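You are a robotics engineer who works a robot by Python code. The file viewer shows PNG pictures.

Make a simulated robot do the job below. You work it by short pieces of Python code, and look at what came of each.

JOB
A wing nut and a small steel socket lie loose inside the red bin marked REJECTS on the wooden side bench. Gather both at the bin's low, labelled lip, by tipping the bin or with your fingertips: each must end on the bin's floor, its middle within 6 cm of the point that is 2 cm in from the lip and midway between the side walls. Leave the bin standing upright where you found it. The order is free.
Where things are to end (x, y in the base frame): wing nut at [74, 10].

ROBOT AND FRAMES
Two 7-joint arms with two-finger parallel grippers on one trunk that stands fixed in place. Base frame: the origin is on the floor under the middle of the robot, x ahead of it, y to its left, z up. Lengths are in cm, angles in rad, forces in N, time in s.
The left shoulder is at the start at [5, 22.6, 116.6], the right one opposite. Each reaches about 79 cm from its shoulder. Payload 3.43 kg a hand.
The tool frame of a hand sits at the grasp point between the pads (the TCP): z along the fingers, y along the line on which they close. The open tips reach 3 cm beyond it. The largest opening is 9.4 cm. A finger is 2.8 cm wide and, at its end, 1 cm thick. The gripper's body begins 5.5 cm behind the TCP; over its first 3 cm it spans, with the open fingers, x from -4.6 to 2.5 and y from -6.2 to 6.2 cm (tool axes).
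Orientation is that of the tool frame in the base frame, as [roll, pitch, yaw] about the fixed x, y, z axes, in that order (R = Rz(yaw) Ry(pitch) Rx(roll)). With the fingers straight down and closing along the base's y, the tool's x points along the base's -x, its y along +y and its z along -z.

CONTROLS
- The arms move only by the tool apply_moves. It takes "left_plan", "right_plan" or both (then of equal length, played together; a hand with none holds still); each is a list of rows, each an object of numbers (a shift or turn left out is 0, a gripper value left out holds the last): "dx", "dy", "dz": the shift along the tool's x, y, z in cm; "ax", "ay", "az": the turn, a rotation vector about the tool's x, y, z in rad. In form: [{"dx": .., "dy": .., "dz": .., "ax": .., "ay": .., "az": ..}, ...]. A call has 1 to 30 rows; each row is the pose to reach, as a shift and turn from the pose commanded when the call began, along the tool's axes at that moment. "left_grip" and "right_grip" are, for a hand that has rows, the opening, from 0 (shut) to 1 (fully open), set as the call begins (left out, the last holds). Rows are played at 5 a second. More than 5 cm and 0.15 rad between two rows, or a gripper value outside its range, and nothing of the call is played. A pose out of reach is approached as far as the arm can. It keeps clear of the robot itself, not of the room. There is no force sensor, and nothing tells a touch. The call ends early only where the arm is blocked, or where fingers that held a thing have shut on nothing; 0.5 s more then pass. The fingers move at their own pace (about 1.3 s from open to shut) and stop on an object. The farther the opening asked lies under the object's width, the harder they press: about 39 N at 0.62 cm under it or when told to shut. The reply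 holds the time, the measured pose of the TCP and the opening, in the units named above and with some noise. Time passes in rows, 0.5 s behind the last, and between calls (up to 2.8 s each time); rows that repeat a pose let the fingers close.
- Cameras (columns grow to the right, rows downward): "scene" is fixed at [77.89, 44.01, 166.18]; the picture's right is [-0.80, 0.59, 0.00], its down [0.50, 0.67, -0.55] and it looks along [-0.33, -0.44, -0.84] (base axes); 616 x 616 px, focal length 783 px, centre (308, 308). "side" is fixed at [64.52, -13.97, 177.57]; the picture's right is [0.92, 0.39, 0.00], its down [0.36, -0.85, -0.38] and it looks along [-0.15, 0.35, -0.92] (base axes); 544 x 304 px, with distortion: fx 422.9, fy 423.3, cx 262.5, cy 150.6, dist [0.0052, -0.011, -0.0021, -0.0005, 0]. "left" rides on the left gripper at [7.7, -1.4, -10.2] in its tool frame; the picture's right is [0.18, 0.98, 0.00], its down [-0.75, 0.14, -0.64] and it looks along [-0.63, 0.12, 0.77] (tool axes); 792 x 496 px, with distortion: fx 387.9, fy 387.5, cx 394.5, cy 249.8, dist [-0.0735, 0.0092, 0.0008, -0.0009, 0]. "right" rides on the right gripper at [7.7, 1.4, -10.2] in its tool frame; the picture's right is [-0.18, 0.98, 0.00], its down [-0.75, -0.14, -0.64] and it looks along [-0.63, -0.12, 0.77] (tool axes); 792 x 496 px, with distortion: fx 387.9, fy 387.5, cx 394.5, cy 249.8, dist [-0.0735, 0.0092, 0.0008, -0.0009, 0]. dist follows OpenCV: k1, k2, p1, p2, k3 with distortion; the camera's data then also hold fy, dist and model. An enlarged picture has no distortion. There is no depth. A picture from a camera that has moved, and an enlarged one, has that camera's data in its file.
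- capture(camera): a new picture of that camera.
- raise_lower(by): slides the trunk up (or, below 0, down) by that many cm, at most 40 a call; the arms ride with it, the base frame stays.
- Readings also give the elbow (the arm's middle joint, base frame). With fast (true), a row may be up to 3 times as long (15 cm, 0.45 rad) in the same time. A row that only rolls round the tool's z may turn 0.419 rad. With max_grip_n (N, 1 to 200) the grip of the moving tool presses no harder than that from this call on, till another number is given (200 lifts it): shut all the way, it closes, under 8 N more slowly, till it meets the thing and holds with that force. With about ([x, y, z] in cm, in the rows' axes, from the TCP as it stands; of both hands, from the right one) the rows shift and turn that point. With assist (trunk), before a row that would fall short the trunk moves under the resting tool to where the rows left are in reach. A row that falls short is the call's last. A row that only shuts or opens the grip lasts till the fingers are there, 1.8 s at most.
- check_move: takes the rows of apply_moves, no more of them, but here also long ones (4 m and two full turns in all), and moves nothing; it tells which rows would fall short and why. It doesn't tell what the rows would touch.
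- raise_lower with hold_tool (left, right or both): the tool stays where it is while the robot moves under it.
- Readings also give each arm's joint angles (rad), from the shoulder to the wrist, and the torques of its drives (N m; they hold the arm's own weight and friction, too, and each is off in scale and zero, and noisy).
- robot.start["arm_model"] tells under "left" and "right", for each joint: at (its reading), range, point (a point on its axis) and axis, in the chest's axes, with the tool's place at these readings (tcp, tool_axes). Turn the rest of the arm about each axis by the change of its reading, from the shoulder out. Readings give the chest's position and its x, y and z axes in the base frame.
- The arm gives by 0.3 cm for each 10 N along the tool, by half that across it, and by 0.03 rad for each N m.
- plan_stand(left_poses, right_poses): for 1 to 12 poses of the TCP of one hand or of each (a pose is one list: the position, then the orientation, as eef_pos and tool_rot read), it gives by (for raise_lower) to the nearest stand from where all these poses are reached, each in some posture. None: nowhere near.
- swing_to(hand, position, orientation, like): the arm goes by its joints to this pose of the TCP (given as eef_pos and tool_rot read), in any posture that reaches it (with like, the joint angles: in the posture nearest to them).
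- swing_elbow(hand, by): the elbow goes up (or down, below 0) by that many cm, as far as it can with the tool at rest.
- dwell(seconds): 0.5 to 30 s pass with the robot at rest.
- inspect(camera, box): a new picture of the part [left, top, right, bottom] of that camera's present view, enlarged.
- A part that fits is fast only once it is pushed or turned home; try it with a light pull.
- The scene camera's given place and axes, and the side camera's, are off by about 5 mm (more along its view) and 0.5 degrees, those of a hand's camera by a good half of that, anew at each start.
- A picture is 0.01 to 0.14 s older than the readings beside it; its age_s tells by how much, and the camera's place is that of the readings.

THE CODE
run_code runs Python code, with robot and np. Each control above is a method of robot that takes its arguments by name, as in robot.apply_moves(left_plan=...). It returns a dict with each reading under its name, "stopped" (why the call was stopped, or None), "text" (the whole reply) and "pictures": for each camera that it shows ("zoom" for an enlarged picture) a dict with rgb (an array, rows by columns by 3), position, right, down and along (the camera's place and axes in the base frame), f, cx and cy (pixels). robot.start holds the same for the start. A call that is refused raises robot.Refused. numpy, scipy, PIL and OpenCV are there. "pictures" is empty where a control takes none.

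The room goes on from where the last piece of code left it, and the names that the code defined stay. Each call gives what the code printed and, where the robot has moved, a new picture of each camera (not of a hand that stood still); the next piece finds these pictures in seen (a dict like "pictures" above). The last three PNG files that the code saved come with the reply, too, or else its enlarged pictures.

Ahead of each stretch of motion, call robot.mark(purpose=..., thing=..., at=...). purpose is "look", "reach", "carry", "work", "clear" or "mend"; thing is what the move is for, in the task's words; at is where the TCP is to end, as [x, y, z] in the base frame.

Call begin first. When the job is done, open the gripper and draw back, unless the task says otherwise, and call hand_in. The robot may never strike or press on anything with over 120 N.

Request:
begin()

```text
The code runs in /workdir/runs/start0.
time_s: 0.0
left_eef_pos: [34.66, 22.07, 111.92]
left_tool_rot: [3.141, 0.0, -3.141]
left_width: 9.39
left_joint angles: [-0.504, 2.269, 0.834, 2.115, 2.185, -1.426, 0.949]
left_joint torques: [7.48, 3.85, 5.65, -2.55, 0.08, -0.09, 0.02]
left_elbow: [16.3, 45.12, 134.02]
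right_eef_pos: [50.24, -10.81, 116.54]
right_tool_rot: [-3.141, -0.002, -3.14]
right_width: 9.4
right_joint angles: [2.016, 0.387, -1.651, 1.276, -1.199, 1.773, -2.232]
right_joint torques: [12.37, 0.44, 3.51, -1.36, -0.08, -0.06, 0.11]
right_elbow: [31.12, -31.88, 128.73]
trunk travel left (down, up): [-19.3, 7.3]
chest position: [0.01, -0.02, 116.61]
chest axes: [[1.0, 0.0, 0.0], [0.0, 1.0, 0.0], [0.0, 0.0, 1.0]]
at 0 s; pictures: scene, right, left, side
```

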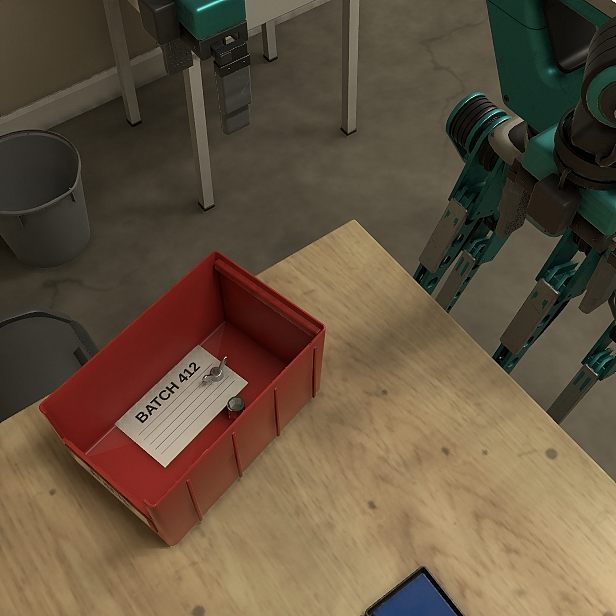

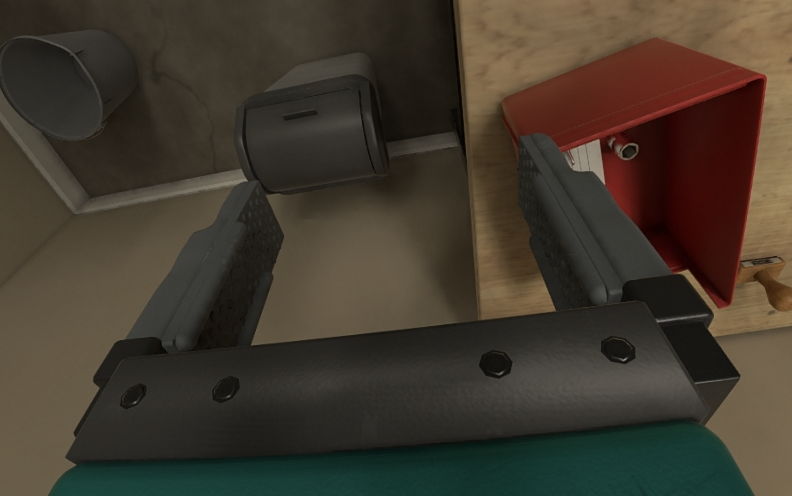

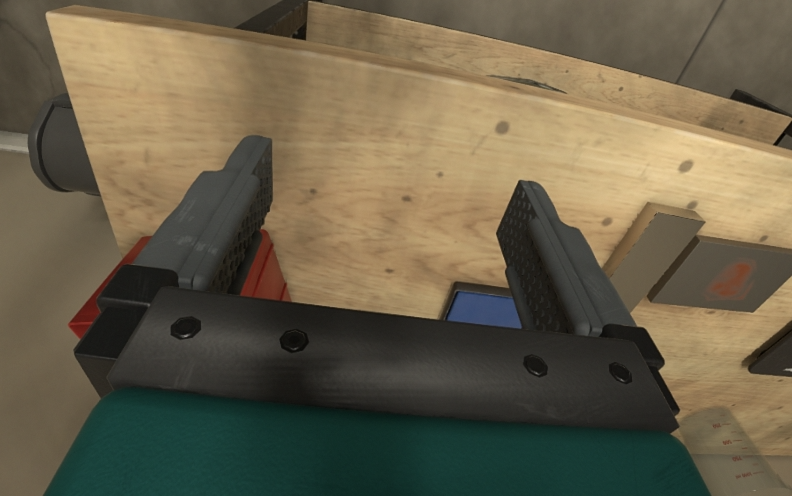

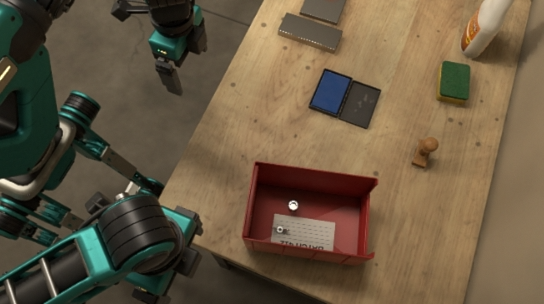

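```python
from PIL import Image
import json
print(robot.start.keys())
print(robot.start['arm_model'])
for k,v in robot.start['pictures'].items():
    print(k,{a:b for a,b in v.items() if a!='rgb'})
z1=robot.inspect(camera='scene',box=[20,235,340,555])
z2=robot.inspect(camera='side',box=[230,140,390,280])
z3=robot.inspect(camera='scene',box=[170,335,270,435])
for z in (z1,z2,z3):
    print({a:(b if a!='rgb' else b.shape) for a,b in z['pictures']['zoom'].items()})
```

```text
dict_keys(['stopped', 'text', 'time_s', 'left_eef_pos', 'left_tool_rot', 'left_width', 'left_joint angles', 'left_joint torques', 'left_elbow', 'right_eef_pos', 'right_tool_rot', 'right_width', 'right_joint angles', 'right_joint torques', 'right_elbow', 'trunk travel left (down, up)', 'chest position', 'chest axes', 'pictures', 'arm_model'])
{'left': {'at': [-0.50423, 2.26928, 0.83427, 2.11464, 2.18533, -1.42593, 0.94981], 'range': [[-1.15192, 2.96706], [-0.40143, 2.56563], [-2.56563, 2.56563], [0.03491, 2.51327], [-2.86234, 2.86234], [-2.00713, 2.00713], [-3.00197, 3.00197]], 'point': [[5.0, 16.12, 0.0], [5.0, 22.56, 0.0], [7.83, 29.54, 5.13], [16.16, 44.87, 17.45], [23.02, 38.13, 17.24], [34.55, 22.06, 14.36], [34.56, 22.06, 8.86]], 'axis': [[0.0, -1.0, 0.0], [0.8756, 0.0, -0.4831], [-0.3107, -0.7658, -0.5631], [0.4001, 0.432, -0.8083], [-0.5771, 0.8039, 0.1439], [-0.8124, -0.5831, -0.0006], [-0.0007, 0.0001, 1.0]], 'slides': [False, False, False, False, False, False, False], 'tcp': [34.57, 22.06, -4.64], 'tool_axes': [[-1.0, -0.0016, -0.0007], [-0.0016, 1.0, -0.0001], [0.0007, -0.0001, -1.0]]}, 'right': {'at': [2.01638, 0.38746, -1.65161, 1.27531, -1.19904, 1.77395, -2.2321], 'range': [[-1.15192, 2.96706], [-0.40143, 2.56563], [-2.56563, 2.56563], [0.03491, 2.51327], [-2.86234, 2.86234], [-2.00713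, 2.00713], [-3.00197, 3.00197]], 'point': [[5.0, -16.12, 0.0], [5.0, -22.56, 0.0], [12.61, -26.01, 3.64], [31.13, -32.19, 12.3], [38.17, -26.18, 14.91], [50.2, -10.73, 18.95], [50.2, -10.73, 13.45]], 'axis': [[0.0, -1.0, 0.0], [0.431, 0.0, -0.9023], [0.8354, -0.3778, 0.3991], [-0.4021, 0.0748, 0.9125], [0.6017, 0.7728, 0.2017], [-0.7891, 0.6143, 0.0], [0.0, 0.0001, -1.0]], 'slides': [False, False, False, False, False, False, False], 'tcp': [50.2, -10.73, -0.05], 'tool_axes': [[-1.0, 0.0002, 0.0], [0.0002, 1.0, 0.0001], [0.0, 0.0001, -1.0]]}}
scene {'position': array([ 77.89,  44.01, 166.18]), 'right': array([-0.8046,  0.5938,  0.    ]), 'down': array([ 0.4962,  0.6723, -0.5493]), 'along': array([-0.3262, -0.4419, -0.8356]), 'f': 783.2, 'cx': 308.0, 'cy': 308.0, 'age_s': 0.118}
right {'position': array([ 42.42,  -9.43, 126.73]), 'right': array([ 1.854e-01,  9.827e-01, -2.000e-04]), 'down': array([ 0.7541, -0.1421,  0.6411]), 'along': array([ 0.63  , -0.1191, -0.7674]), 'f': 387.9, 'cx': 394.5, 'cy': 249.8, 'fy': 387.5, 'dist': array([-0.0735,  0.0092,  0.0008, -0.0009,  0.    ]), 'model': 'radial', 'age_s': 0.113}
left {'position': array([ 26.79,  20.58, 122.07]), 'right': array([-0.1866,  0.9824, -0.    ]), 'down': array([0.7527, 0.143 , 0.6426]), 'along': array([ 0.6313,  0.1199, -0.7662]), 'f': 387.9, 'cx': 394.5, 'cy': 249.8, 'fy': 387.5, 'dist': array([-0.0735,  0.0092,  0.0008, -0.0009,  0.    ]), 'model': 'radial', 'age_s': 0.096}
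side {'position': array([ 64.52, -13.97, 177.57]), 'right': array([0.922 , 0.3872, 0.    ]), 'down': array([ 0.358 , -0.8527, -0.3804]), 'along': array([-0.1473,  0.3508, -0.9248]), 'f': 422.9, 'cx': 262.5, 'cy': 150.6, 'fy': 423.3, 'dist': array([ 0.0052, -0.011 , -0.0021, -0.0005,  0.    ]), 'model': 'radial', 'age_s': 0.11}
{'position': array([ 77.89,  44.01, 166.18]), 'right': array([-0.8046,  0.5938,  0.    ]), 'down': array([ 0.4962,  0.6723, -0.5493]), 'along': array([-0.3262, -0.4419, -0.8356]), 'f': 1507.7, 'cx': 554.4, 'cy': 140.5, 'age_s': 0.118, 'rgb': (616, 616, 3)}
{'position': array([ 64.52, -13.97, 177.57]), 'right': array([0.922 , 0.3872, 0.    ]), 'down': array([ 0.358 , -0.8527, -0.3804]), 'along': array([-0.1473,  0.3508, -0.9248]), 'f': 927.0, 'cx': 167.7, 'cy': 23.1, 'age_s': 0.11, 'rgb': (307, 544, 3)}
{'position': array([ 77.89,  44.01, 166.18]), 'right': array([-0.8046,  0.5938,  0.    ]), 'down': array([ 0.4962,  0.6723, -0.5493]), 'along': array([-0.3262, -0.4419, -0.8356]), 'f': 4824.7, 'cx': 850.1, 'cy': -166.3, 'age_s': 0.118, 'rgb': (616, 616, 3)}
at 0 s; pictures: 002_zoom.png, 003_zoom.png, 004_zoom.png
```

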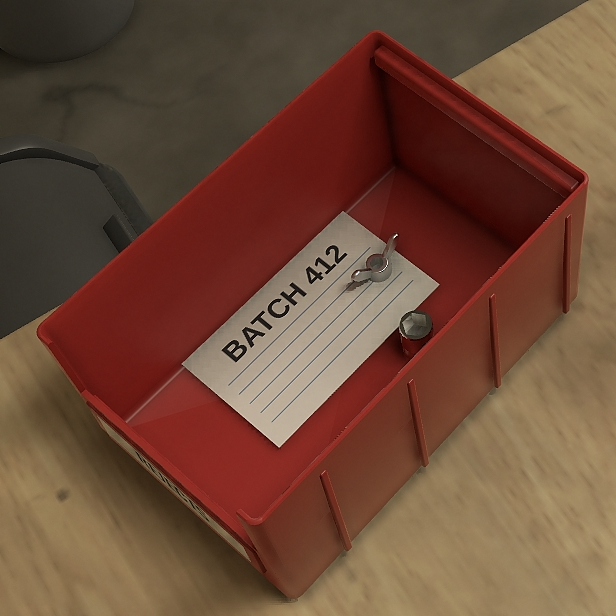

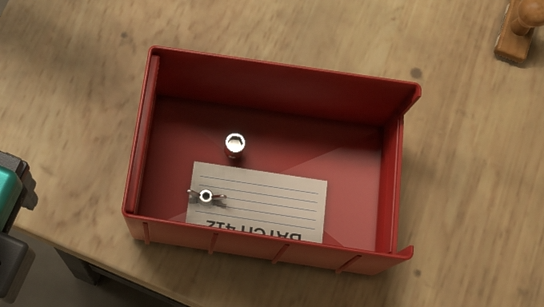

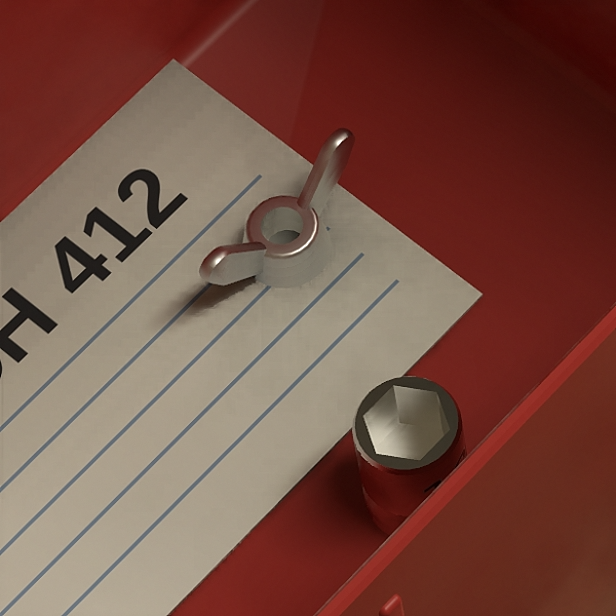

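```python
import cv2
def ray(c,u,v):
    if 'dist' in c:
        K=np.array([[c['f'],0,c['cx']],[0,c['fy'],c['cy']],[0,0,1.]])
        x,y=cv2.undistortPoints(np.array([[[u,v]]],float),K,np.array(c['dist']))[0,0]
    else:
        x=(u-c['cx'])/c['f'];y=(v-c['cy'])/c.get('fy',c['f'])
    d=np.array(c['along'])+x*np.array(c['right'])+y*np.array(c['down'])
    return np.array(c['position'],float),d/np.linalg.norm(d)
def tri(*obs):
    A=np.zeros((3,3));b=np.zeros(3);rs=[]
    for c,u,v in obs:
        o,d=ray(c,u,v);M=np.eye(3)-np.outer(d,d);A+=M;b+=M@o;rs.append((o,M))
    p=np.linalg.solve(A,b)
    return p.round(2),[round(float(np.linalg.norm(M@(p-o))),2) for o,M in rs]
def onz(c,u,v,z):
    o,d=ray(c,u,v);return (o+d*(z-o[2])/d[2]).round(2)
def proj(c,p):
    q=np.array(p,float)-c['position'];x=q@c['right']/(q@c['along']);y=q@c['down']/(q@c['along'])
    if 'dist' in c:
        k1,k2,p1,p2,k3=c['dist'];r=x*x+y*y;s=1+k1*r+k2*r*r+k3*r**3
        x,y=x*s+2*p1*x*y+p2*(r+2*x*x),y*s+p1*(r+2*y*y)+2*p2*x*y
    return np.array([c['cx']+c['f']*x,c['cy']+c.get('fy',c['f'])*y])
A=z1['pictures']['zoom'];B=z2['pictures']['zoom'];C=z3['pictures']['zoom']
for n,a,b in [('back -y top',(374,32),(123,212)),('back +y top',(588,177),(151,46)),('front -y top',(38,332),(412,257)),('front +y top',(255,524),(421,86)),
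 ('socket top',(415,324),(235,142)),('nut',(377,262),(206,196)),('card back+y',(439,285),(194,162)),('card front+y',(279,447),(327,181)),
 ('lip -y',(86,394),(396,252)),('bottom front +y',(292,600),(400,122))]:
    print(n,tri((A,*a),(B,*b)))
z4=robot.inspect(camera='side',box=[265,190,325,245])
z5=robot.inspect(camera='side',box=[320,165,400,275])
z6=robot.inspect(camera='right',box=[490,20,790,320])
```

```text
back -y top (array([ 55.77,  -1.95, 100.93]), [0.34, 0.34])
back +y top (array([ 52.09,  12.39, 101.  ]), [0.29, 0.29])
front -y top (array([ 78.62,   3.81, 101.1 ]), [0.17, 0.17])
front +y top (array([ 75.05,  18.09, 101.07]), [0.16, 0.16])
socket top (array([61.77,  9.76, 91.57]), [0.3, 0.3])
nut (array([61.01,  4.3 , 89.73]), [0.24, 0.24])
card back+y (array([58.67,  7.15, 88.66]), [0.27, 0.27])
card front+y (array([71.24, 10.34, 88.95]), [0.27, 0.27])
lip -y (array([78.25,  4.97, 95.52]), [0.19, 0.19])
bottom front +y (array([75.39, 18.27, 90.43]), [0.14, 0.14])
at 0 s; pictures: 005_zoom.png, 006_zoom.png, 007_zoom.png
```

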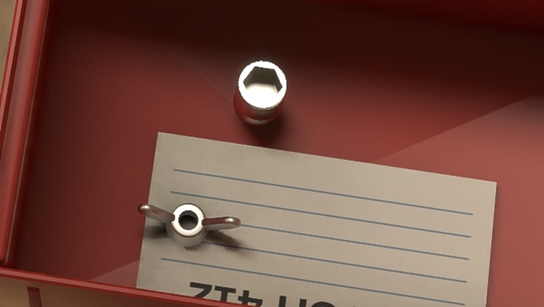

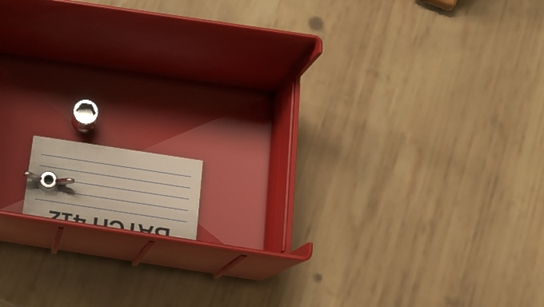

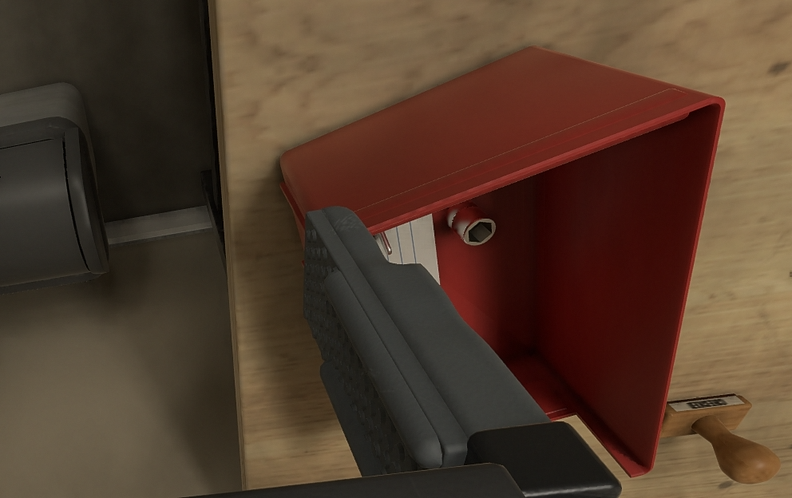

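```python
from scipy.spatial.transform import Rotation as Rot
S=robot.start
def Rm(r): return Rot.from_euler('xyz',r).as_matrix()
Rr=Rm(S['right_tool_rot']);pr=np.array(S['right_eef_pos'])
cr=S['pictures']['right']
def intool(u,v,ax,val):
    o,d=ray(cr,u,v);o=Rr.T@(o-pr);d=Rr.T@d
    return (o+d*(val-o[ax])/d[ax]).round(2)
for p in [(125,358),(645,302),(66,460),(710,425),(50,495),(780,495),(80,463),(740,425)]:
    print(p,intool(*p,0,2.5),intool(*p,2,-5.5))
for p in [(258,182),(283,237),(521,137),(519,190),(590,305),(192,350)]:
    print(p,intool(*p,1,4.7 if p[0]>400 else -4.7))
g1=robot.inspect(camera='scene',box=[125,0,275,150])
g2=robot.inspect(camera='side',box=[120,0,240,100])
g3=robot.inspect(camera='side',box=[110,190,230,304])
```

```text
(125, 358) [ 2.5  -5.12 -5.84] [ 2.08 -5.63 -5.5 ]
(645, 302) [ 2.5   4.59 -5.98] [ 1.89  4.96 -5.5 ]
(66, 460) [ 2.5  -5.13 -7.85] [ -2.88 -11.69  -5.5 ]
(710, 425) [ 2.5   4.46 -8.07] [-4.04  8.22 -5.5 ]
(50, 495) [ 2.5  -5.05 -8.39] [ -6.11 -15.43  -5.5 ]
(780, 495) [ 2.5   4.77 -8.95] [-12.46  14.25  -5.5 ]
(80, 463) [ 2.5 -4.8 -7.9] [ -3.14 -11.34  -5.5 ]
(740, 425) [ 2.5   4.81 -8.13] [-4.34  9.2  -5.5 ]
(258, 182) [ 1.92 -4.7   1.9 ]
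(283, 237) [-0.59 -4.7   1.85]
(521, 137) [1.56 4.7  2.58]
(519, 190) [-0.76  4.7   2.79]
(590, 305) [ 0.25  4.7  -4.08]
(192, 350) [ 1.32 -4.7  -4.85]
at 0 s; pictures: 008_zoom.png, 009_zoom.png, 010_zoom.png
```

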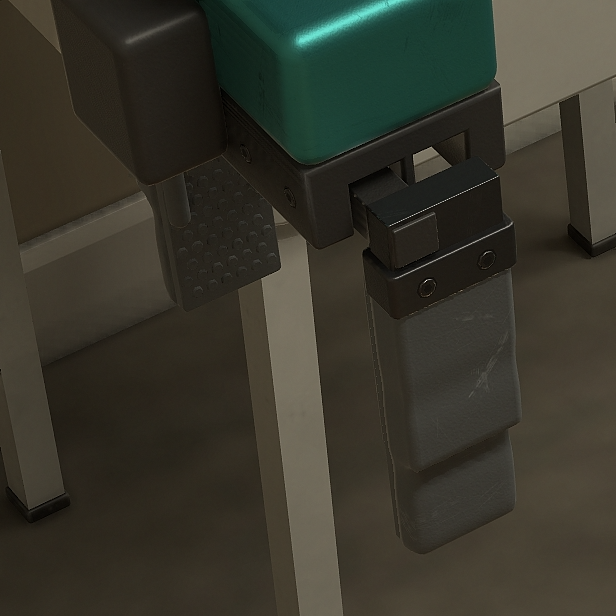

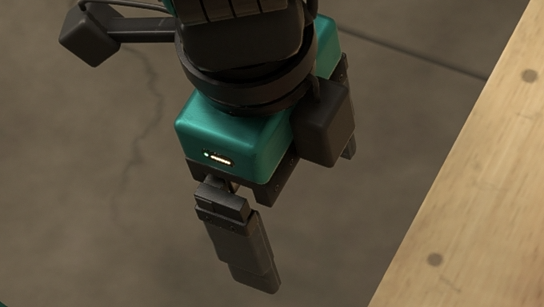

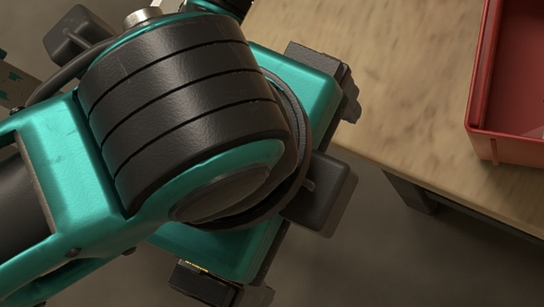

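```python
P=S['pictures'];D=z6['pictures']['zoom']
print('bench corner',tri((P['scene'],355,220),(P['left'],47,13)))
print('knot',tri((P['scene'],551.5,454),(P['left'],502,127.5)))
print('knot2',tri((P['scene'],446,451),(P['left'],407,199)))
print('knot3',tri((P['scene'],384,392),(P['left'],313,191)))
print('back +y top',tri((A,588,177),(B,151,46),(D,724,98)))
print('socket',tri((A,415,324),(B,235,142),(D,479,231)))
print('front +y top',tri((A,255,524),(B,421,86),(D,652,473)))
print('back +y bottom',tri((A,577,290),(D,533,46)))
yaw=np.radians(14.05);U=np.array([np.cos(yaw),np.sin(yaw),0]);V=np.array([-np.sin(yaw),np.cos(yaw),0]);Z=np.array([0,0,1.]);C0=np.array([65.38,8.08,0])
def uv(p): q=np.array(p)-C0;return np.array([q@U,q@V,q[2]]).round(2)
def W(u,v,z): return C0+u*U+v*V+z*Z
def onv(c,a,b,v):
    o,d=ray(c,a,b);t=(v-(o-C0)@V)/(d@V);return uv(o+t*d)
for p in [(568,217),(492,296),(412,382),(324,473),(566,311),(499,386),(426,465),(349,549)]: print(p,onv(A,*p,7.75))
for p in [(588,177),(255,524),(293,600),(577,290)]: print(p,onv(A,*p,7.4))
h1=robot.inspect(camera='scene',box=[245,300,345,440])
h2=robot.inspect(camera='scene',box=[110,460,220,560])
h3=robot.inspect(camera='side',box=[235,225,385,280])
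```

```text
bench corner (array([35.18, -4.11, 89.76]), [0.47, 0.47])
knot (array([38.19, 32.85, 88.85]), [0.33, 0.33])
knot2 (array([46.98, 26.04, 89.23]), [0.35, 0.35])
knot3 (array([47.75, 16.79, 89.28]), [0.37, 0.37])
back +y top (array([ 52.43,  12.54, 101.98]), [0.38, 0.6, 0.37])
socket (array([62.01,  9.86, 92.48]), [0.33, 0.56, 0.34])
front +y top (array([ 75.13,  18.1 , 102.27]), [0.42, 0.58, 0.45])
back +y bottom (array([52.98, 12.43, 89.45]), [0.01, 0.01])
(568, 217) [ -9.4    7.75 100.32]
(492, 296) [ -3.53   7.75 100.42]
(412, 382) [  2.27   7.75 100.25]
(324, 473) [  8.19   7.75 100.41]
(566, 311) [-9.35  7.75 89.95]
(499, 386) [-3.55  7.75 89.74]
(426, 465) [ 2.39  7.75 89.85]
(349, 549) [ 8.27  7.75 89.88]
(588, 177) [-11.42   7.4  101.29]
(255, 524) [ 11.99   7.4  101.36]
(293, 600) [11.97  7.4  89.92]
(577, 290) [-10.76   7.4   89.98]
at 0 s; pictures: 011_zoom.png, 012_zoom.png, 013_zoom.png
```

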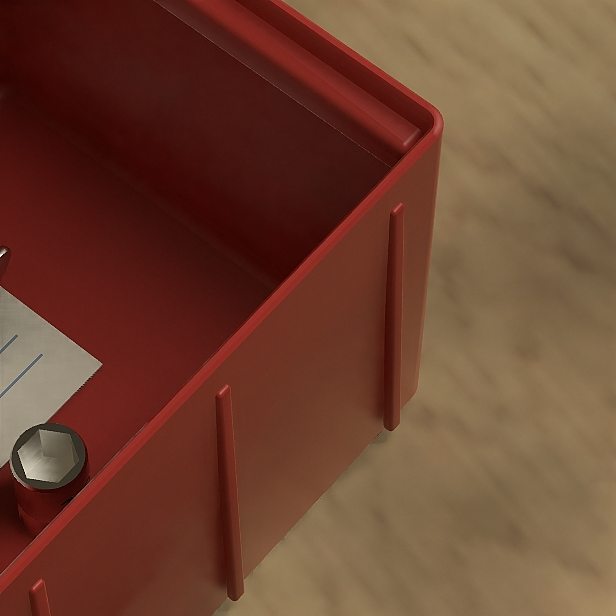

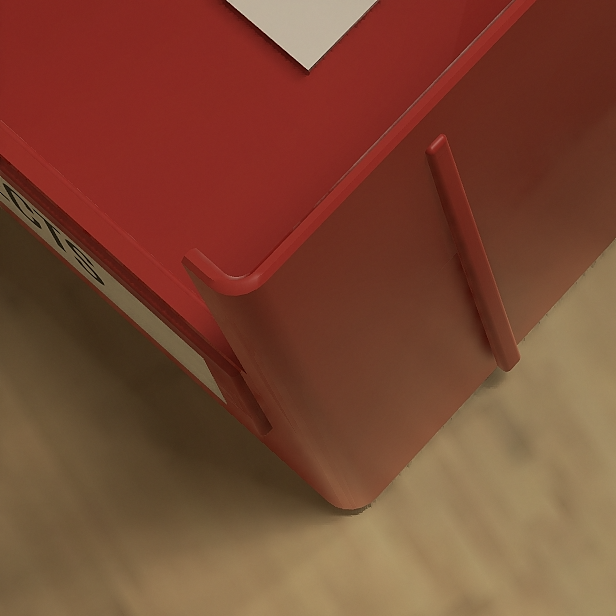

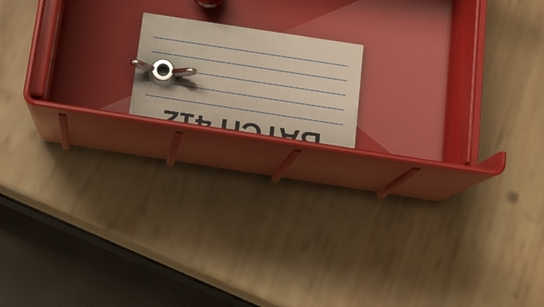

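```python
from scipy.optimize import least_squares
obs={
'b-':[('scene',A,374,33),('side',B,124,212)],
'b+':[('scene',A,587,178),('side',B,151,47),('right',D,722,99)],
'f-':[('scene',A,39,332),('side',B,412,257)],
'f+':[('scene',A,255,523),('side',B,420,86),('right',D,651,473)],
'sock':[('scene',C,408,423),('side',z4['pictures']['zoom'],262,84),('right',D,479,231)],
'nut':[('scene',C,281,225),('side',z4['pictures']['zoom'],187,220)],
'c1':[('scene',C,482,294),('side',z4['pictures']['zoom'],158,132)],
'c2':[('scene',A,279,447),('side',z4['pictures']['zoom'],496,182)],
'bc':[('scene',P['scene'],355,220),('left',P['left'],47,13)],
'k1':[('scene',P['scene'],551.5,454),('left',P['left'],502,127.5)],
'k2':[('scene',P['scene'],446,451),('left',P['left'],407,199)],
'k3':[('scene',P['scene'],384,392),('left',P['left'],313,191)],
}
names=['scene','side','left','right']
def adj(c,e):
    M=np.array([c['right'],c['down'],c['along']]).T
    M2=M@Rot.from_rotvec(e[3:]).as_matrix()
    d={k:v for k,v in c.items() if k!='rgb'};d['position']=np.array(c['position'])+M@e[:3];d['right'],d['down'],d['along']=M2.T
    return d
def bundle(obs):
    keys=list(obs);x0=np.concatenate([np.zeros(24)]+[tri(*[o[1:] for o in obs[k]])[0] for k in keys])
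    sg=np.array([.4,.4,.7,.007,.007,.007]*2+[.22,.22,.35,.004,.004,.004]*2)
    def f(x):
        r=list(x[:24]/sg)
        for i,k in enumerate(keys):
            p=x[24+3*i:27+3*i]
            for n,c,a,b in obs[k]:
                j=names.index(n);o,d=ray(adj(c,x[6*j:6*j+6]),a,b);r+=list(np.cross(d,p-o)/0.1)
        return np.array(r)
    s=least_squares(f,x0);x=s.x
    E={n:x[6*j:6*j+6] for j,n in enumerate(names)}
    print('cost',s.cost,{n:e.round(3) for n,e in E.items()})
    pts={k:x[24+3*i:27+3*i] for i,k in enumerate(keys)}
    for k,p in pts.items(): print(k,p.round(2),uv(p))
    return E,pts
E,pts=bundle(obs)
def Rtool(al):
    a=np.radians(al);z=np.sin(a)*U-np.cos(a)*Z;y=V;return np.array([np.cross(y,z),y,z]).T
def rows(p0,R0,poses):
    out=[]
    for p,R in poses:
        d=R0.T@(p-p0);a=Rot.from_matrix(R0.T@R).as_rotvec()
        out.append(dict(zip(['dx','dy','dz','ax','ay','az'],map(float,np.r_[d,a]))))
    return out
pl=np.array(S['left_eef_pos']);Rl=Rm(S['left_tool_rot'])
for al in (50,55,60):
    G=W(-7.2,7.25,101.4);piv=W(11.5,0,89.3)
    poses=[(G+8*Z-4*U,Rtool(al)),(G,Rtool(al))]
    for ph in range(5,55,5):
        Q=Rot.from_rotvec(V*np.radians(ph)).as_matrix();poses.append((piv+Q@(G-piv),Q@Rtool(al)))
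    print(al,robot.check_move(left_plan=rows(pl,Rl,poses))['text'])
```

```text
cost 3.5820171193772956 {'scene': array([-0.107, -0.339, -0.131,  0.007, -0.001,  0.004]), 'side': array([ 0.201, -0.051,  0.147, -0.001,  0.004, -0.002]), 'left': array([ 0.045, -0.007, -0.196,  0.   ,  0.001,  0.   ]), 'right': array([ 0.013, -0.048,  0.276,  0.   , -0.   , -0.001])}
b- [ 56.21  -1.87 102.59] [-11.31  -7.43 102.59]
b+ [ 52.57  12.14 102.45] [-11.44   7.05 102.45]
f- [ 78.55   3.71 102.72] [ 11.71  -7.43 102.72]
f+ [ 75.05  17.71 102.64] [ 11.72   6.99 102.64]
sock [62.02  9.54 93.13] [-2.9   2.23 93.13]
nut [61.32  4.2  91.6 ] [-4.88 -2.78 91.6 ]
c1 [59.04  7.04 90.72] [-6.41  0.53 90.72]
c2 [71.36 10.12 90.87] [ 6.3   0.52 90.87]
bc [34.96 -4.44 90.15] [-32.55  -4.77  90.15]
k1 [37.98 32.44 89.53] [-20.66  30.28  89.53]
k2 [46.71 25.68 89.79] [-13.84  21.61  89.79]
k3 [47.49 16.49 89.81] [-15.31  12.5   89.81]
50 left hand would fall short: row 1, 2, 3, 4, 5, 6, 7, 8, 9, 10, 11, 12 (row 1: joint 1, 2 at its end (1 is at the shoulder); short by 1.1 cm and 0.052 rad; no clear posture reaches the last pose from here; with assist the robot looks for a place from which the rows are in reach)
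55 left hand would fall short: row 1, 2, 3, 4, 5, 6, 7, 8, 9, 10, 11, 12 (row 1: joint 1, 2 at its end (1 is at the shoulder); short by 1.3 cm and 0.052 rad; no clear posture reaches the last pose from here; with assist the robot looks for a place from which the rows are in reach)
60 left hand would fall short: row 1, 2, 3, 4, 5, 6, 7, 8, 9, 10, 11, 12 (row 1: joint 1, 2 at its end (1 is at the shoulder); short by 1.7 cm and 0.087 rad; no clear posture reaches the last pose from here; with assist the robot looks for a place from which the rows are in reach)
at 0 s; pictures: scene, side
```

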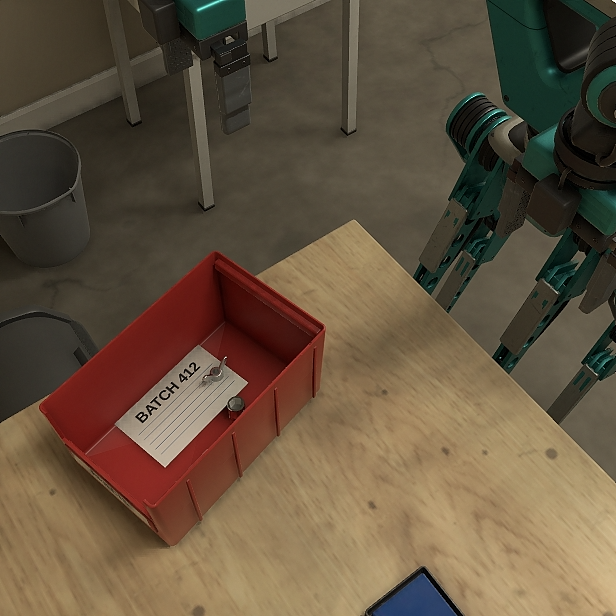

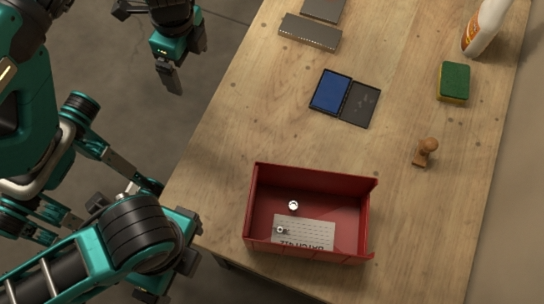

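```python
AM=S['arm_model']
def fk(q,hand='left',chest=np.array([0,0,116.61])):
    m=AM[hand];R=np.eye(3);t=np.zeros(3);ps=[]
    for i in range(7):
        p=np.array(m['point'][i]);ps.append(R@p+t+chest)
        a=np.array(m['axis'][i]);a=a/np.linalg.norm(a)
        Q=Rot.from_rotvec(a*(q[i]-m['at'][i])).as_matrix()
        t=t+R@(p-Q@p);R=R@Q
    return R@np.array(m['tcp'])+t+chest,R@np.array(m['tool_axes']).T,ps
def ik(p,R,q0,hand='left',ez=None,chest=np.array([0,0,116.61])):
    lo,hi=np.array(AM[hand]['range']).T
    def f(q):
        a,B_,ps=fk(q,hand,chest)
        r=list(a-p)+list(30*Rot.from_matrix(B_.T@R).as_rotvec())+list(0.05*(q-q0))
        if ez is not None:r.append(0.05*(ps[3][2]-ez))
        return r
    s=least_squares(f,np.clip(q0,lo+.04,hi-.04),bounds=(lo+.03,hi-.03));return s.x,np.linalg.norm(s.fun[:6])
q0=np.array(S['left_joint angles'])
al=60
G=W(-6.9,7.05,102.7);piv=W(11.3,0,90)
pre=G+6.5*Z-4*U
for ez in (100,106,112):
    q,e=ik(pre,Rtool(al),np.array([0.8,0.7,-0.8,1.8,1.5,-1,0.9]),ez=ez);print(ez,q.round(2),round(e,3),fk(q)[2][3].round(1))
    for s in np.linspace(0,1,9):
        a,R_,ps=fk(q0+s*(q-q0));print('   ',a.round(1),R_[:,2].round(2),ps[3].round(1))
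    qq=q
    for ph in range(0,55,10):
        Q=Rot.from_rotvec(V*np.radians(ph)).as_matrix();qq,e=ik(piv+Q@(G-piv),Q@Rtool(al),qq);print('  ph',ph,qq.round(2),round(e,2))
def pose6(p,R): return [float(x) for x in np.r_[p,Rot.from_matrix(R).as_euler('xyz')]]
for mx in (30,35,40,45):
    ps=[pose6(piv+Rot.from_rotvec(V*np.radians(ph)).apply(G-piv),Rot.from_rotvec(V*np.radians(ph)).as_matrix()@Rtool(al)) for ph in (0,15,mx)]
    print(mx,robot.plan_stand(left_poses=ps)['text'])
```

```text
100 [ 0.93  0.29 -0.78  2.02 -0.02 -1.89  0.92] 0.0 [ 29.5  29.8 100.1]
    [ 34.6  22.1 112. ] [ 0.  0. -1.] [ 16.2  44.9 134.1]
    [ 37.2  31.8 112. ] [ 0.18  0.06 -0.98] [ 11.1  49.4 129.6]
    [ 38.   39.5 109.7] [ 0.27  0.12 -0.95] [  7.8  52.1 123.2]
    [ 38.9  43.7 105.5] [ 0.33  0.16 -0.93] [  7.   52.9 115.8]
    [ 41.1  43.6 101. ] [ 0.37  0.18 -0.91] [  8.8  51.7 108.5]
    [44.8 39.6 98. ] [ 0.43  0.2  -0.88] [ 12.9  48.4 102.6]
    [49.2 32.4 98.1] [ 0.53  0.22 -0.82] [18.5 43.5 99.1]
    [ 52.6  22.9 102. ] [ 0.68  0.23 -0.7 ] [24.4 37.1 98.2]
    [ 53.1  12.3 109.2] [ 0.84  0.21 -0.5 ] [ 29.5  29.8 100.1]
  ph 0 [ 0.83  0.33 -0.81  1.87 -0.06 -1.65  0.98] 0.0
  ph 10 [ 0.97  0.27 -0.71  1.72  0.13 -1.75  0.86] 0.0
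  ph 20 [ 1.12  0.2  -0.63  1.47  0.28 -1.81  0.76] 0.0
  ph 30 [ 1.31  0.11 -0.57  1.1   0.37 -1.8   0.64] 0.0
  ph 40 [ 1.65 -0.05 -0.53  0.33  0.42 -1.61  0.44] 0.0
  ph 50 [ 1.73 -0.06 -0.48  0.13  0.44 -1.59  0.36] 5.44
106 [ 1.15  0.45 -1.03  2.02  0.23 -1.87  1.2 ] 0.0 [ 31.1  34.2 106. ]
    [ 34.6  22.1 112. ] [ 0.  0. -1.] [ 16.2  44.9 134.1]
    [ 36.8  31.7 112.1] [ 0.16  0.06 -0.99] [ 10.9  49.1 130.3]
    [ 37.3  39.1 110. ] [ 0.24  0.1  -0.97] [  7.6  51.9 124.4]
    [ 38.1  42.8 105.9] [ 0.28  0.13 -0.95] [  6.9  52.9 117.6]
    [ 40.4  42.4 101.7] [ 0.32  0.14 -0.94] [  9.   52.2 111. ]
    [44.3 38.3 99. ] [ 0.39  0.16 -0.91] [ 13.5  49.8 105.9]
    [48.7 31.3 99.3] [ 0.5   0.19 -0.85] [ 19.4  45.8 103.2]
    [ 52.2  22.3 102.9] [ 0.66  0.22 -0.72] [ 25.7  40.4 103.3]
    [ 53.1  12.3 109.2] [ 0.84  0.21 -0.5 ] [ 31.1  34.2 106. ]
  ph 0 [ 1.05  0.48 -1.1   1.87  0.14 -1.64  1.24] 0.0
  ph 10 [ 1.16  0.42 -0.98  1.72  0.37 -1.69  1.1 ] 0.0
  ph 20 [ 1.27  0.35 -0.91  1.47  0.55 -1.72  0.96] 0.0
  ph 30 [ 1.41  0.23 -0.86  1.1   0.66 -1.72  0.78] 0.0
  ph 40 [ 1.68 -0.01 -0.82  0.33  0.71 -1.59  0.48] 0.0
  ph 50 [ 1.74 -0.05 -0.77  0.13  0.73 -1.58  0.38] 5.44
112 [ 1.38  0.54 -1.29  2.02  0.42 -1.79  1.42] 0.0 [ 31.7  36.4 112. ]
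    [ 34.6  22.1 112. ] [ 0.  0. -1.] [ 16.2  44.9 134.1]
    [ 36.5  31.7 112.2] [ 0.15  0.05 -0.99] [ 10.6  49.  130.7]
    [ 36.9  38.7 110. ] [ 0.22  0.08 -0.97] [  7.2  51.7 125.1]
    [ 37.7  42.  106. ] [ 0.27  0.09 -0.96] [  6.6  52.9 118.5]
    [ 40.2  41.  101.9] [ 0.3   0.09 -0.95] [  9.1  52.4 112.4]
    [44.1 36.5 99.6] [ 0.37  0.1  -0.92] [ 14.   50.4 108.1]
    [ 48.5  29.5 100.1] [ 0.48  0.15 -0.87] [ 20.3  46.8 106.5]
    [ 51.8  21.1 103.6] [ 0.65  0.19 -0.74] [ 26.7  42.1 107.9]
    [ 53.1  12.3 109.2] [ 0.84  0.21 -0.5 ] [ 31.7  36.4 112. ]
  ph 0 [ 1.28  0.55 -1.37  1.87  0.3  -1.59  1.45] 0.0
  ph 10 [ 1.36  0.51 -1.26  1.72  0.56 -1.59  1.29] 0.0
  ph 20 [ 1.44  0.44 -1.17  1.47  0.76 -1.61  1.1 ] 0.0
  ph 30 [ 1.53  0.31 -1.12  1.1   0.9  -1.62  0.89] 0.0
  ph 40 [ 1.71  0.01 -1.08  0.33  0.96 -1.56  0.51] 0.0
  ph 50 [ 1.75 -0.04 -1.03  0.13  0.99 -1.56  0.39] 5.44
30 by: 0.0
35 by: 0.0
40 by: None
45 by: None
at 0 s; pictures: scene, side
```

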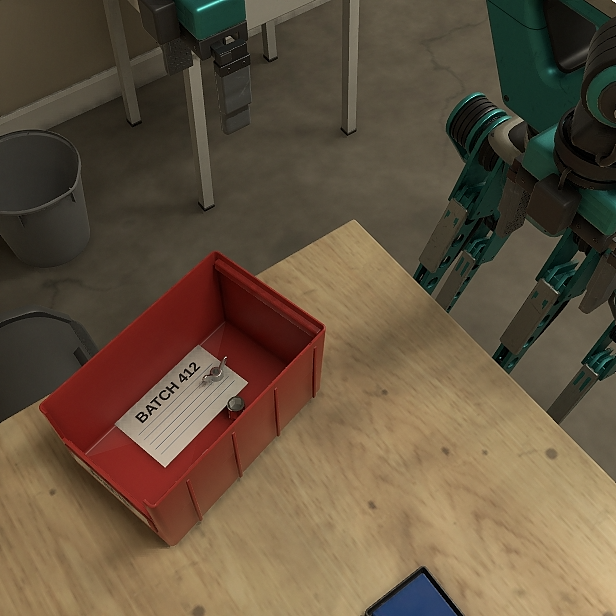

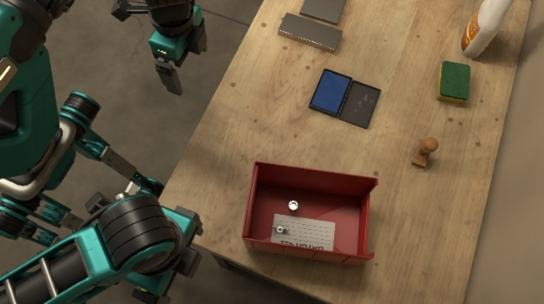

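```python
H1=adj(h1['pictures']['zoom'],E['scene']);H2=adj(h2['pictures']['zoom'],E['scene']);H3=adj(h3['pictures']['zoom'],E['side'])
print('front bottom +',uv(onz(H2,345,510,90.1)),uv(onz(H2,200,398,90.1)),uv(onz(H2,450,422,90.1)))
print('front bottom -',uv(onz(H3,441,201,90.1)),'back bottom -',uv(onz(H3,42,138,90.1)))
for p in [(63,115),(178,132),(298,151),(418,169)]: print('rib',onv(H3,*p,-7.75))
print('floor front',uv(onz(H3,442,160,90.5)),uv(onz(H3,452,10,90.5)))
for al in (58,62,66):
    G=W(-6.9,-7.45,102.6);piv=W(11.4,0,90)
    poses=[(G+6.5*Z-2*U,Rtool(al)),(G,Rtool(al))]
    phs=list(range(4,44,2))
    for ph in phs:
        Q=Rot.from_rotvec(V*np.radians(ph)).as_matrix();poses.append((piv+Q@(G-piv),Q@Rtool(al)))
    print(al,robot.check_move(right_plan=rows(pr,Rr,poses))['text'])
print(dict(zip(range(3,30),phs)))
```

```text
front bottom + [11.53  6.49 90.1 ] [11.75  3.11 90.1 ] [ 9.25  6.83 90.1 ]
front bottom - [11.42 -7.34 90.1 ] back bottom - [-11.03  -7.31  90.1 ]
rib [ -9.56  -7.75 100.94]
rib [ -3.82  -7.75 101.19]
rib [  2.12  -7.75 101.11]
rib [  7.98  -7.75 101.29]
floor front [11.25 -5.17 90.5 ] [11.24  3.47 90.5 ]
58 right hand would fall short: row 16, 17, 18, 19, 20, 21, 22 (row 16: the arm is stretched; short by 0.4 cm and 0.017 rad; no clear posture reaches the last pose from here; with assist the robot looks for a place from which the rows are in reach)
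62 right hand would fall short: row 17, 18, 19, 20, 21, 22 (row 17: the arm is stretched; short by 0.3 cm and 0.017 rad; no clear posture reaches the last pose from here; with assist the robot looks for a place from which the rows are in reach)
66 right hand would fall short: row 18, 19, 20, 21, 22 (row 18: the arm is stretched; short by 0.4 cm and 0.017 rad; no clear posture reaches the last pose from here; with assist the robot looks for a place from which the rows are in reach)
{3: 4, 4: 6, 5: 8, 6: 10, 7: 12, 8: 14, 9: 16, 10: 18, 11: 20, 12: 22, 13: 24, 14: 26, 15: 28, 16: 30, 17: 32, 18: 34, 19: 36, 20: 38, 21: 40, 22: 42}
at 0 s; pictures: scene, side
```

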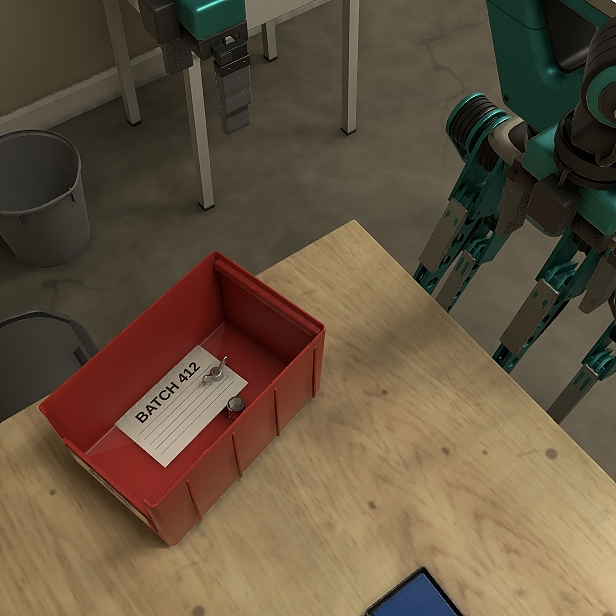

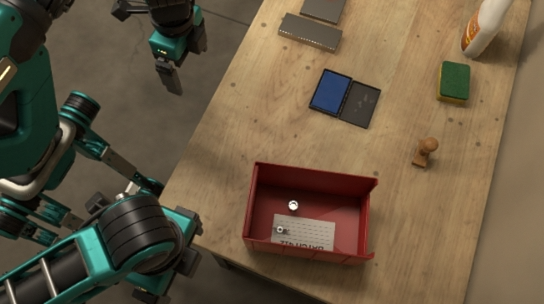

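```python
from scipy.spatial.transform import Slerp
cmd=[pr.copy(),Rr.copy()]
def ease(n):
    t=np.arange(1,n+1)/n;return t*t*(3-2*t)
def line(p0,R0,p1,R1,n):
    sl=Slerp([0,1],Rot.from_matrix([R0,R1]));return [(p0+s*(p1-p0),sl(s).as_matrix()) for s in ease(n)]
def go(poses,**k):
    r=robot.apply_moves(right_plan=rows(cmd[0],cmd[1],poses),**k)
    cmd[0],cmd[1]=poses[-1][0].copy(),poses[-1][1].copy()
    print(r['stopped'],r['time_s'],r['right_eef_pos'],uv(r['right_eef_pos']),'want',uv(cmd[0]),'roterr',Rot.from_matrix(cmd[1].T@Rm(r['right_tool_rot'])).as_rotvec().round(3),'w',r['right_width'],r['right_joint angles'],r['right_joint torques'])
    return r
al=64
G=W(-7.1,-7.45,102.6)
robot.mark(purpose='reach',thing='red bin marked REJECTS',at=[float(x) for x in G])
r1=go(line(*cmd,G+6*Z-1.5*U,Rtool(al),13),right_grip=0.4)
```

```text
None 3.0 [58.82, -1.18, 108.55] [ -8.61  -7.39 108.55] want [ -8.6   -7.45 108.6 ] roterr [-0.002 -0.003  0.003] w 3.75 [1.82, 0.401, -1.862, 1.77, -2.557, 1.021, -1.569] [11.93, 0.68, 4.46, -1.14, -1.08, -0.15, 0.08]
at 3 s; pictures: scene, right, side
```

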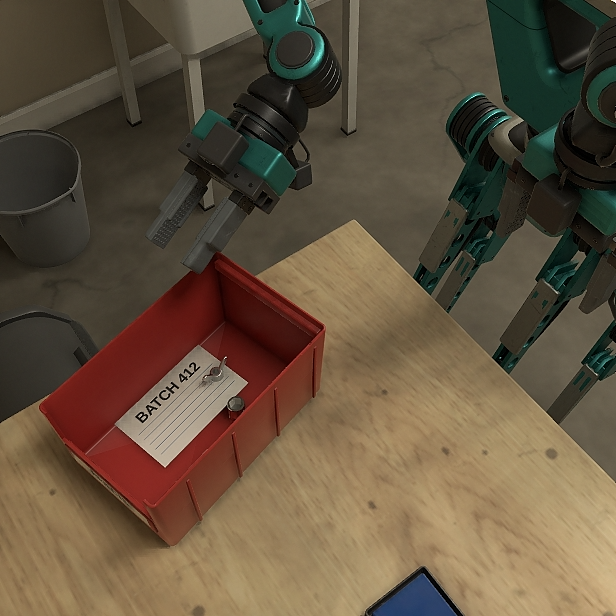

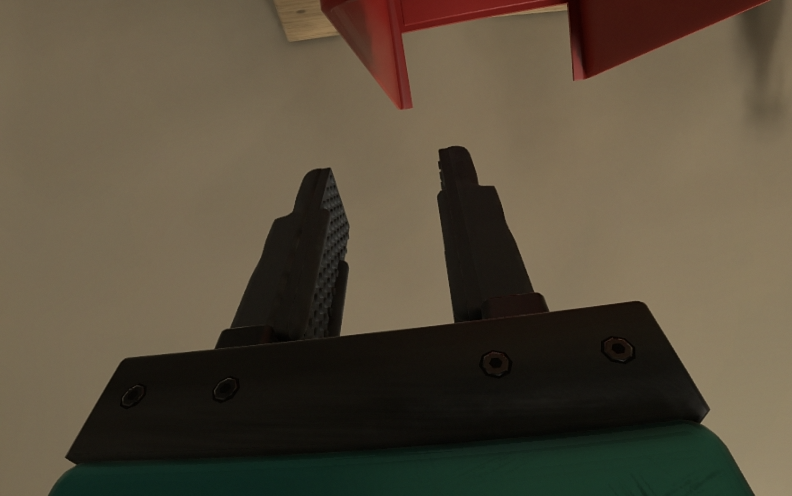

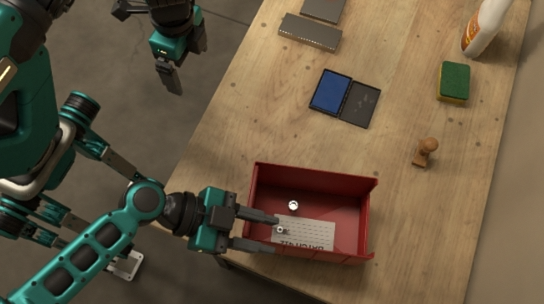

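```python
R2=seen['right']
obs['f-']=obs['f-'][:2]+[('right',R2,401,109)]
obs['f+']=obs['f+'][:3]+[('right',R2,585,79)]
E,pts=bundle(obs)
cR=adj(R2,E['right'])
print('rim near',uv(onz(cR,389,2,pts['f-'][2])))
# where the known fingertips fall in the corrected fixed cameras
zs=robot.inspect(camera='scene',box=[135,190,245,300])['pictures']['zoom']
zd=robot.inspect(camera='side',box=[220,200,300,265])['pictures']['zoom']
p_,R_=np.array(r1['right_eef_pos']),Rm(r1['right_tool_rot'])
for n,z in (('scene',zs),('side',zd)):
    c=adj(z,E[n]);im=z['rgb'].copy()
    for sx in (-1.4,1.4):
        for sy in (-2.88,-1.88,1.88,2.88):
            cv2.circle(im,tuple(int(x) for x in proj(c,p_+R_@[sx,sy,3])),3,(0,255,0),-1)
    cv2.circle(im,tuple(int(x) for x in proj(c,G)),3,(0,255,255),-1)
    Image.fromarray(im).save(n+'_ov.png')
```

```text
cost 4.590251557694449 {'scene': array([-0.161, -0.365, -0.171,  0.007, -0.001,  0.004]), 'side': array([ 0.176,  0.016,  0.07 , -0.   ,  0.005,  0.   ]), 'left': array([ 0.003,  0.001, -0.219,  0.   , -0.   ,  0.   ]), 'right': array([ 0.112, -0.024,  0.387, -0.   , -0.   ,  0.   ])}
b- [ 56.24  -1.92 102.67] [-11.3   -7.48 102.67]
b+ [ 52.64  12.1  102.55] [-11.39   7.   102.55]
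f- [ 78.6    3.59 102.63] [ 11.73  -7.57 102.63]
f+ [ 75.09  17.65 102.71] [ 11.74   6.93 102.71]
sock [62.07  9.5  93.25] [-2.87  2.19 93.25]
nut [61.35  4.15 91.67] [-4.86 -2.84 91.67]
c1 [59.07  6.99 90.8 ] [-6.38  0.48 90.8 ]
c2 [71.4  10.05 90.92] [ 6.32  0.45 90.92]
bc [34.97 -4.53 90.16] [-32.57  -4.85  90.16]
k1 [37.99 32.38 89.53] [-20.67  30.22  89.53]
k2 [46.73 25.62 89.79] [-13.84  21.54  89.79]
k3 [47.51 16.42 89.82] [-15.31  12.43  89.82]
rim near [-10.85  -6.43 102.63]
at 3 s; pictures: scene_ov.png, side_ov.png
```

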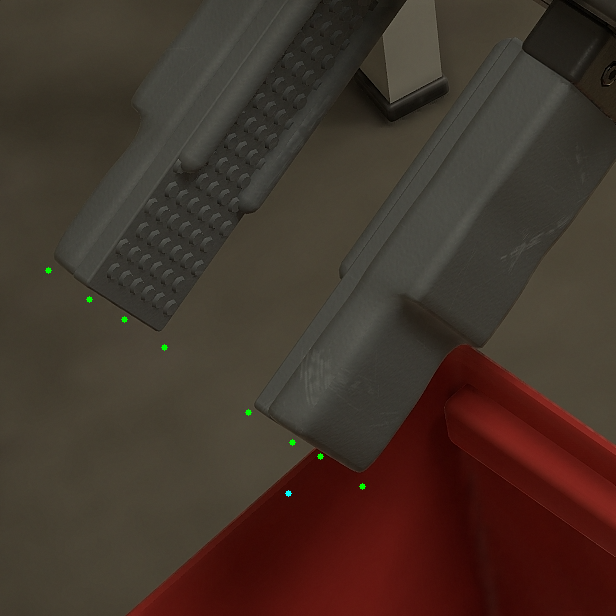

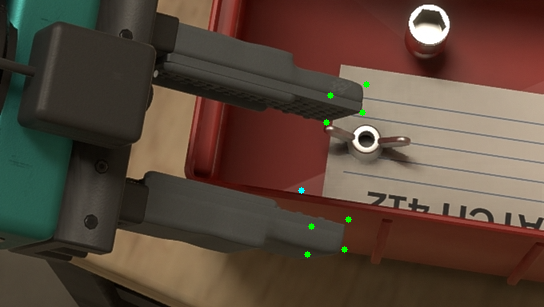

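```python
print(uv(onz(cR,323,8,102.63)),uv(onz(cR,360,58,102.63)))
cs=adj(zs,E['scene']);cd=adj(zd,E['side'])
print(uv(onz(cs,280,486,102.63)),uv(onz(cs,135,613,102.63)))
print(uv(onz(cd,300,198,102.63)),uv(onz(cd,540,233,102.63)),uv(onz(cd,191,140,102.63)))
print('ribs',onv(cd,384,221,-8.0),onv(cd,510,240,-8.0))
print('ledge',tri((cs,449,403),(cd,217,176)),uv(tri((cs,449,403),(cd,217,176))[0]))
G=W(-7.2,-7.68,102.65);piv=W(11.6,0,90.1)
poses=[(G,Rtool(al))]
for ph in range(2,36,2):
    Q=Rot.from_rotvec(V*np.radians(ph)).as_matrix();poses.append((piv+Q@(G-piv),Q@Rtool(al)))
print(robot.check_move(right_plan=rows(*cmd,poses))['text'])
```

```text
[-11.34  -7.92 102.63] [ -6.32  -7.91 102.63]
[ -7.11  -7.65 102.63] [ -3.5   -7.7  102.63]
[ -7.13  -7.72 102.63] [  1.86  -7.66 102.63] [-11.5   -6.19 102.63]
ribs [ -3.9   -8.   102.08] [  0.83  -8.   102.15]
ledge (array([ 56.87,  -1.4 , 101.87]), [0.23, 0.23]) [-10.56  -7.13 101.87]
right hand would fall short: row 18 (row 18: the arm is stretched; short by 0.6 cm and 0.035 rad; no clear posture reaches the last pose from here; it does with the tool turned by [0.401, -0.279, 0.192] rad about the base axes; with assist the robot looks for a place from which the rows are in reach)
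at 3 s; pictures: scene, side
```

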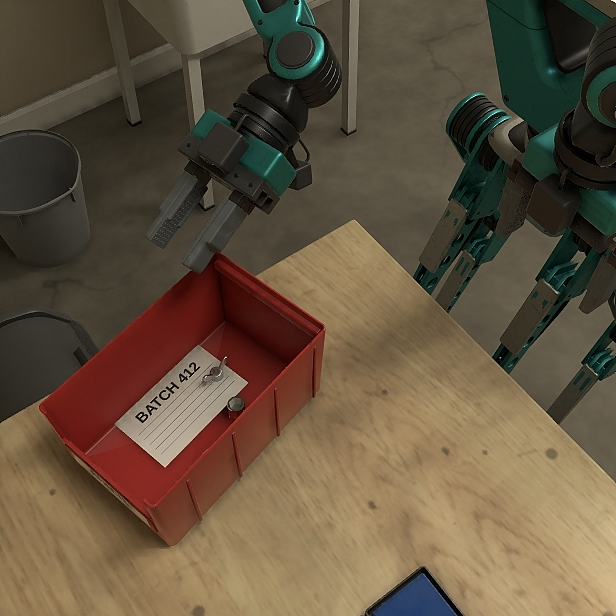

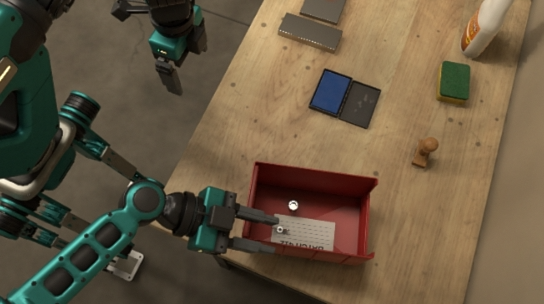

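```python
G=W(-7.05,-7.72,102.68)
robot.mark(purpose='reach',thing='red bin marked REJECTS',at=[float(x) for x in G])
r2=go(line(*cmd,G,Rtool(al),6))
if r2['stopped'] is None and np.linalg.norm(np.array(r2['right_eef_pos'])-G)<0.3:
    r3=go([(G,Rtool(al))],right_grip=0.0)
    robot.inspect(camera='scene',box=[140,210,280,350])
    robot.inspect(camera='scene',box=[20,235,340,555])
```

```text
None 4.6 [60.51, -0.97, 102.64] [ -6.92  -7.6  102.64] want [ -7.05  -7.72 102.68] roterr [-0.004 -0.003  0.001] w 3.75 [1.689, 0.363, -1.902, 1.676, -2.707, 0.967, -1.506] [12.65, 0.46, 4.31, -0.49, -1.09, 0.03, 0.12]
None 5.9 [60.6, -1.12, 102.69] [ -6.87  -7.76 102.69] want [ -7.05  -7.72 102.68] roterr [-0.005 -0.001  0.002] w 0.7 [1.691, 0.368, -1.901, 1.679, -2.705, 0.963, -1.508] [12.93, 1.36, 4.44, -0.7, -1.15, 0.21, 0.08]
at 6 s; pictures: scene, right, side, 035_zoom.png, 036_zoom.png
```

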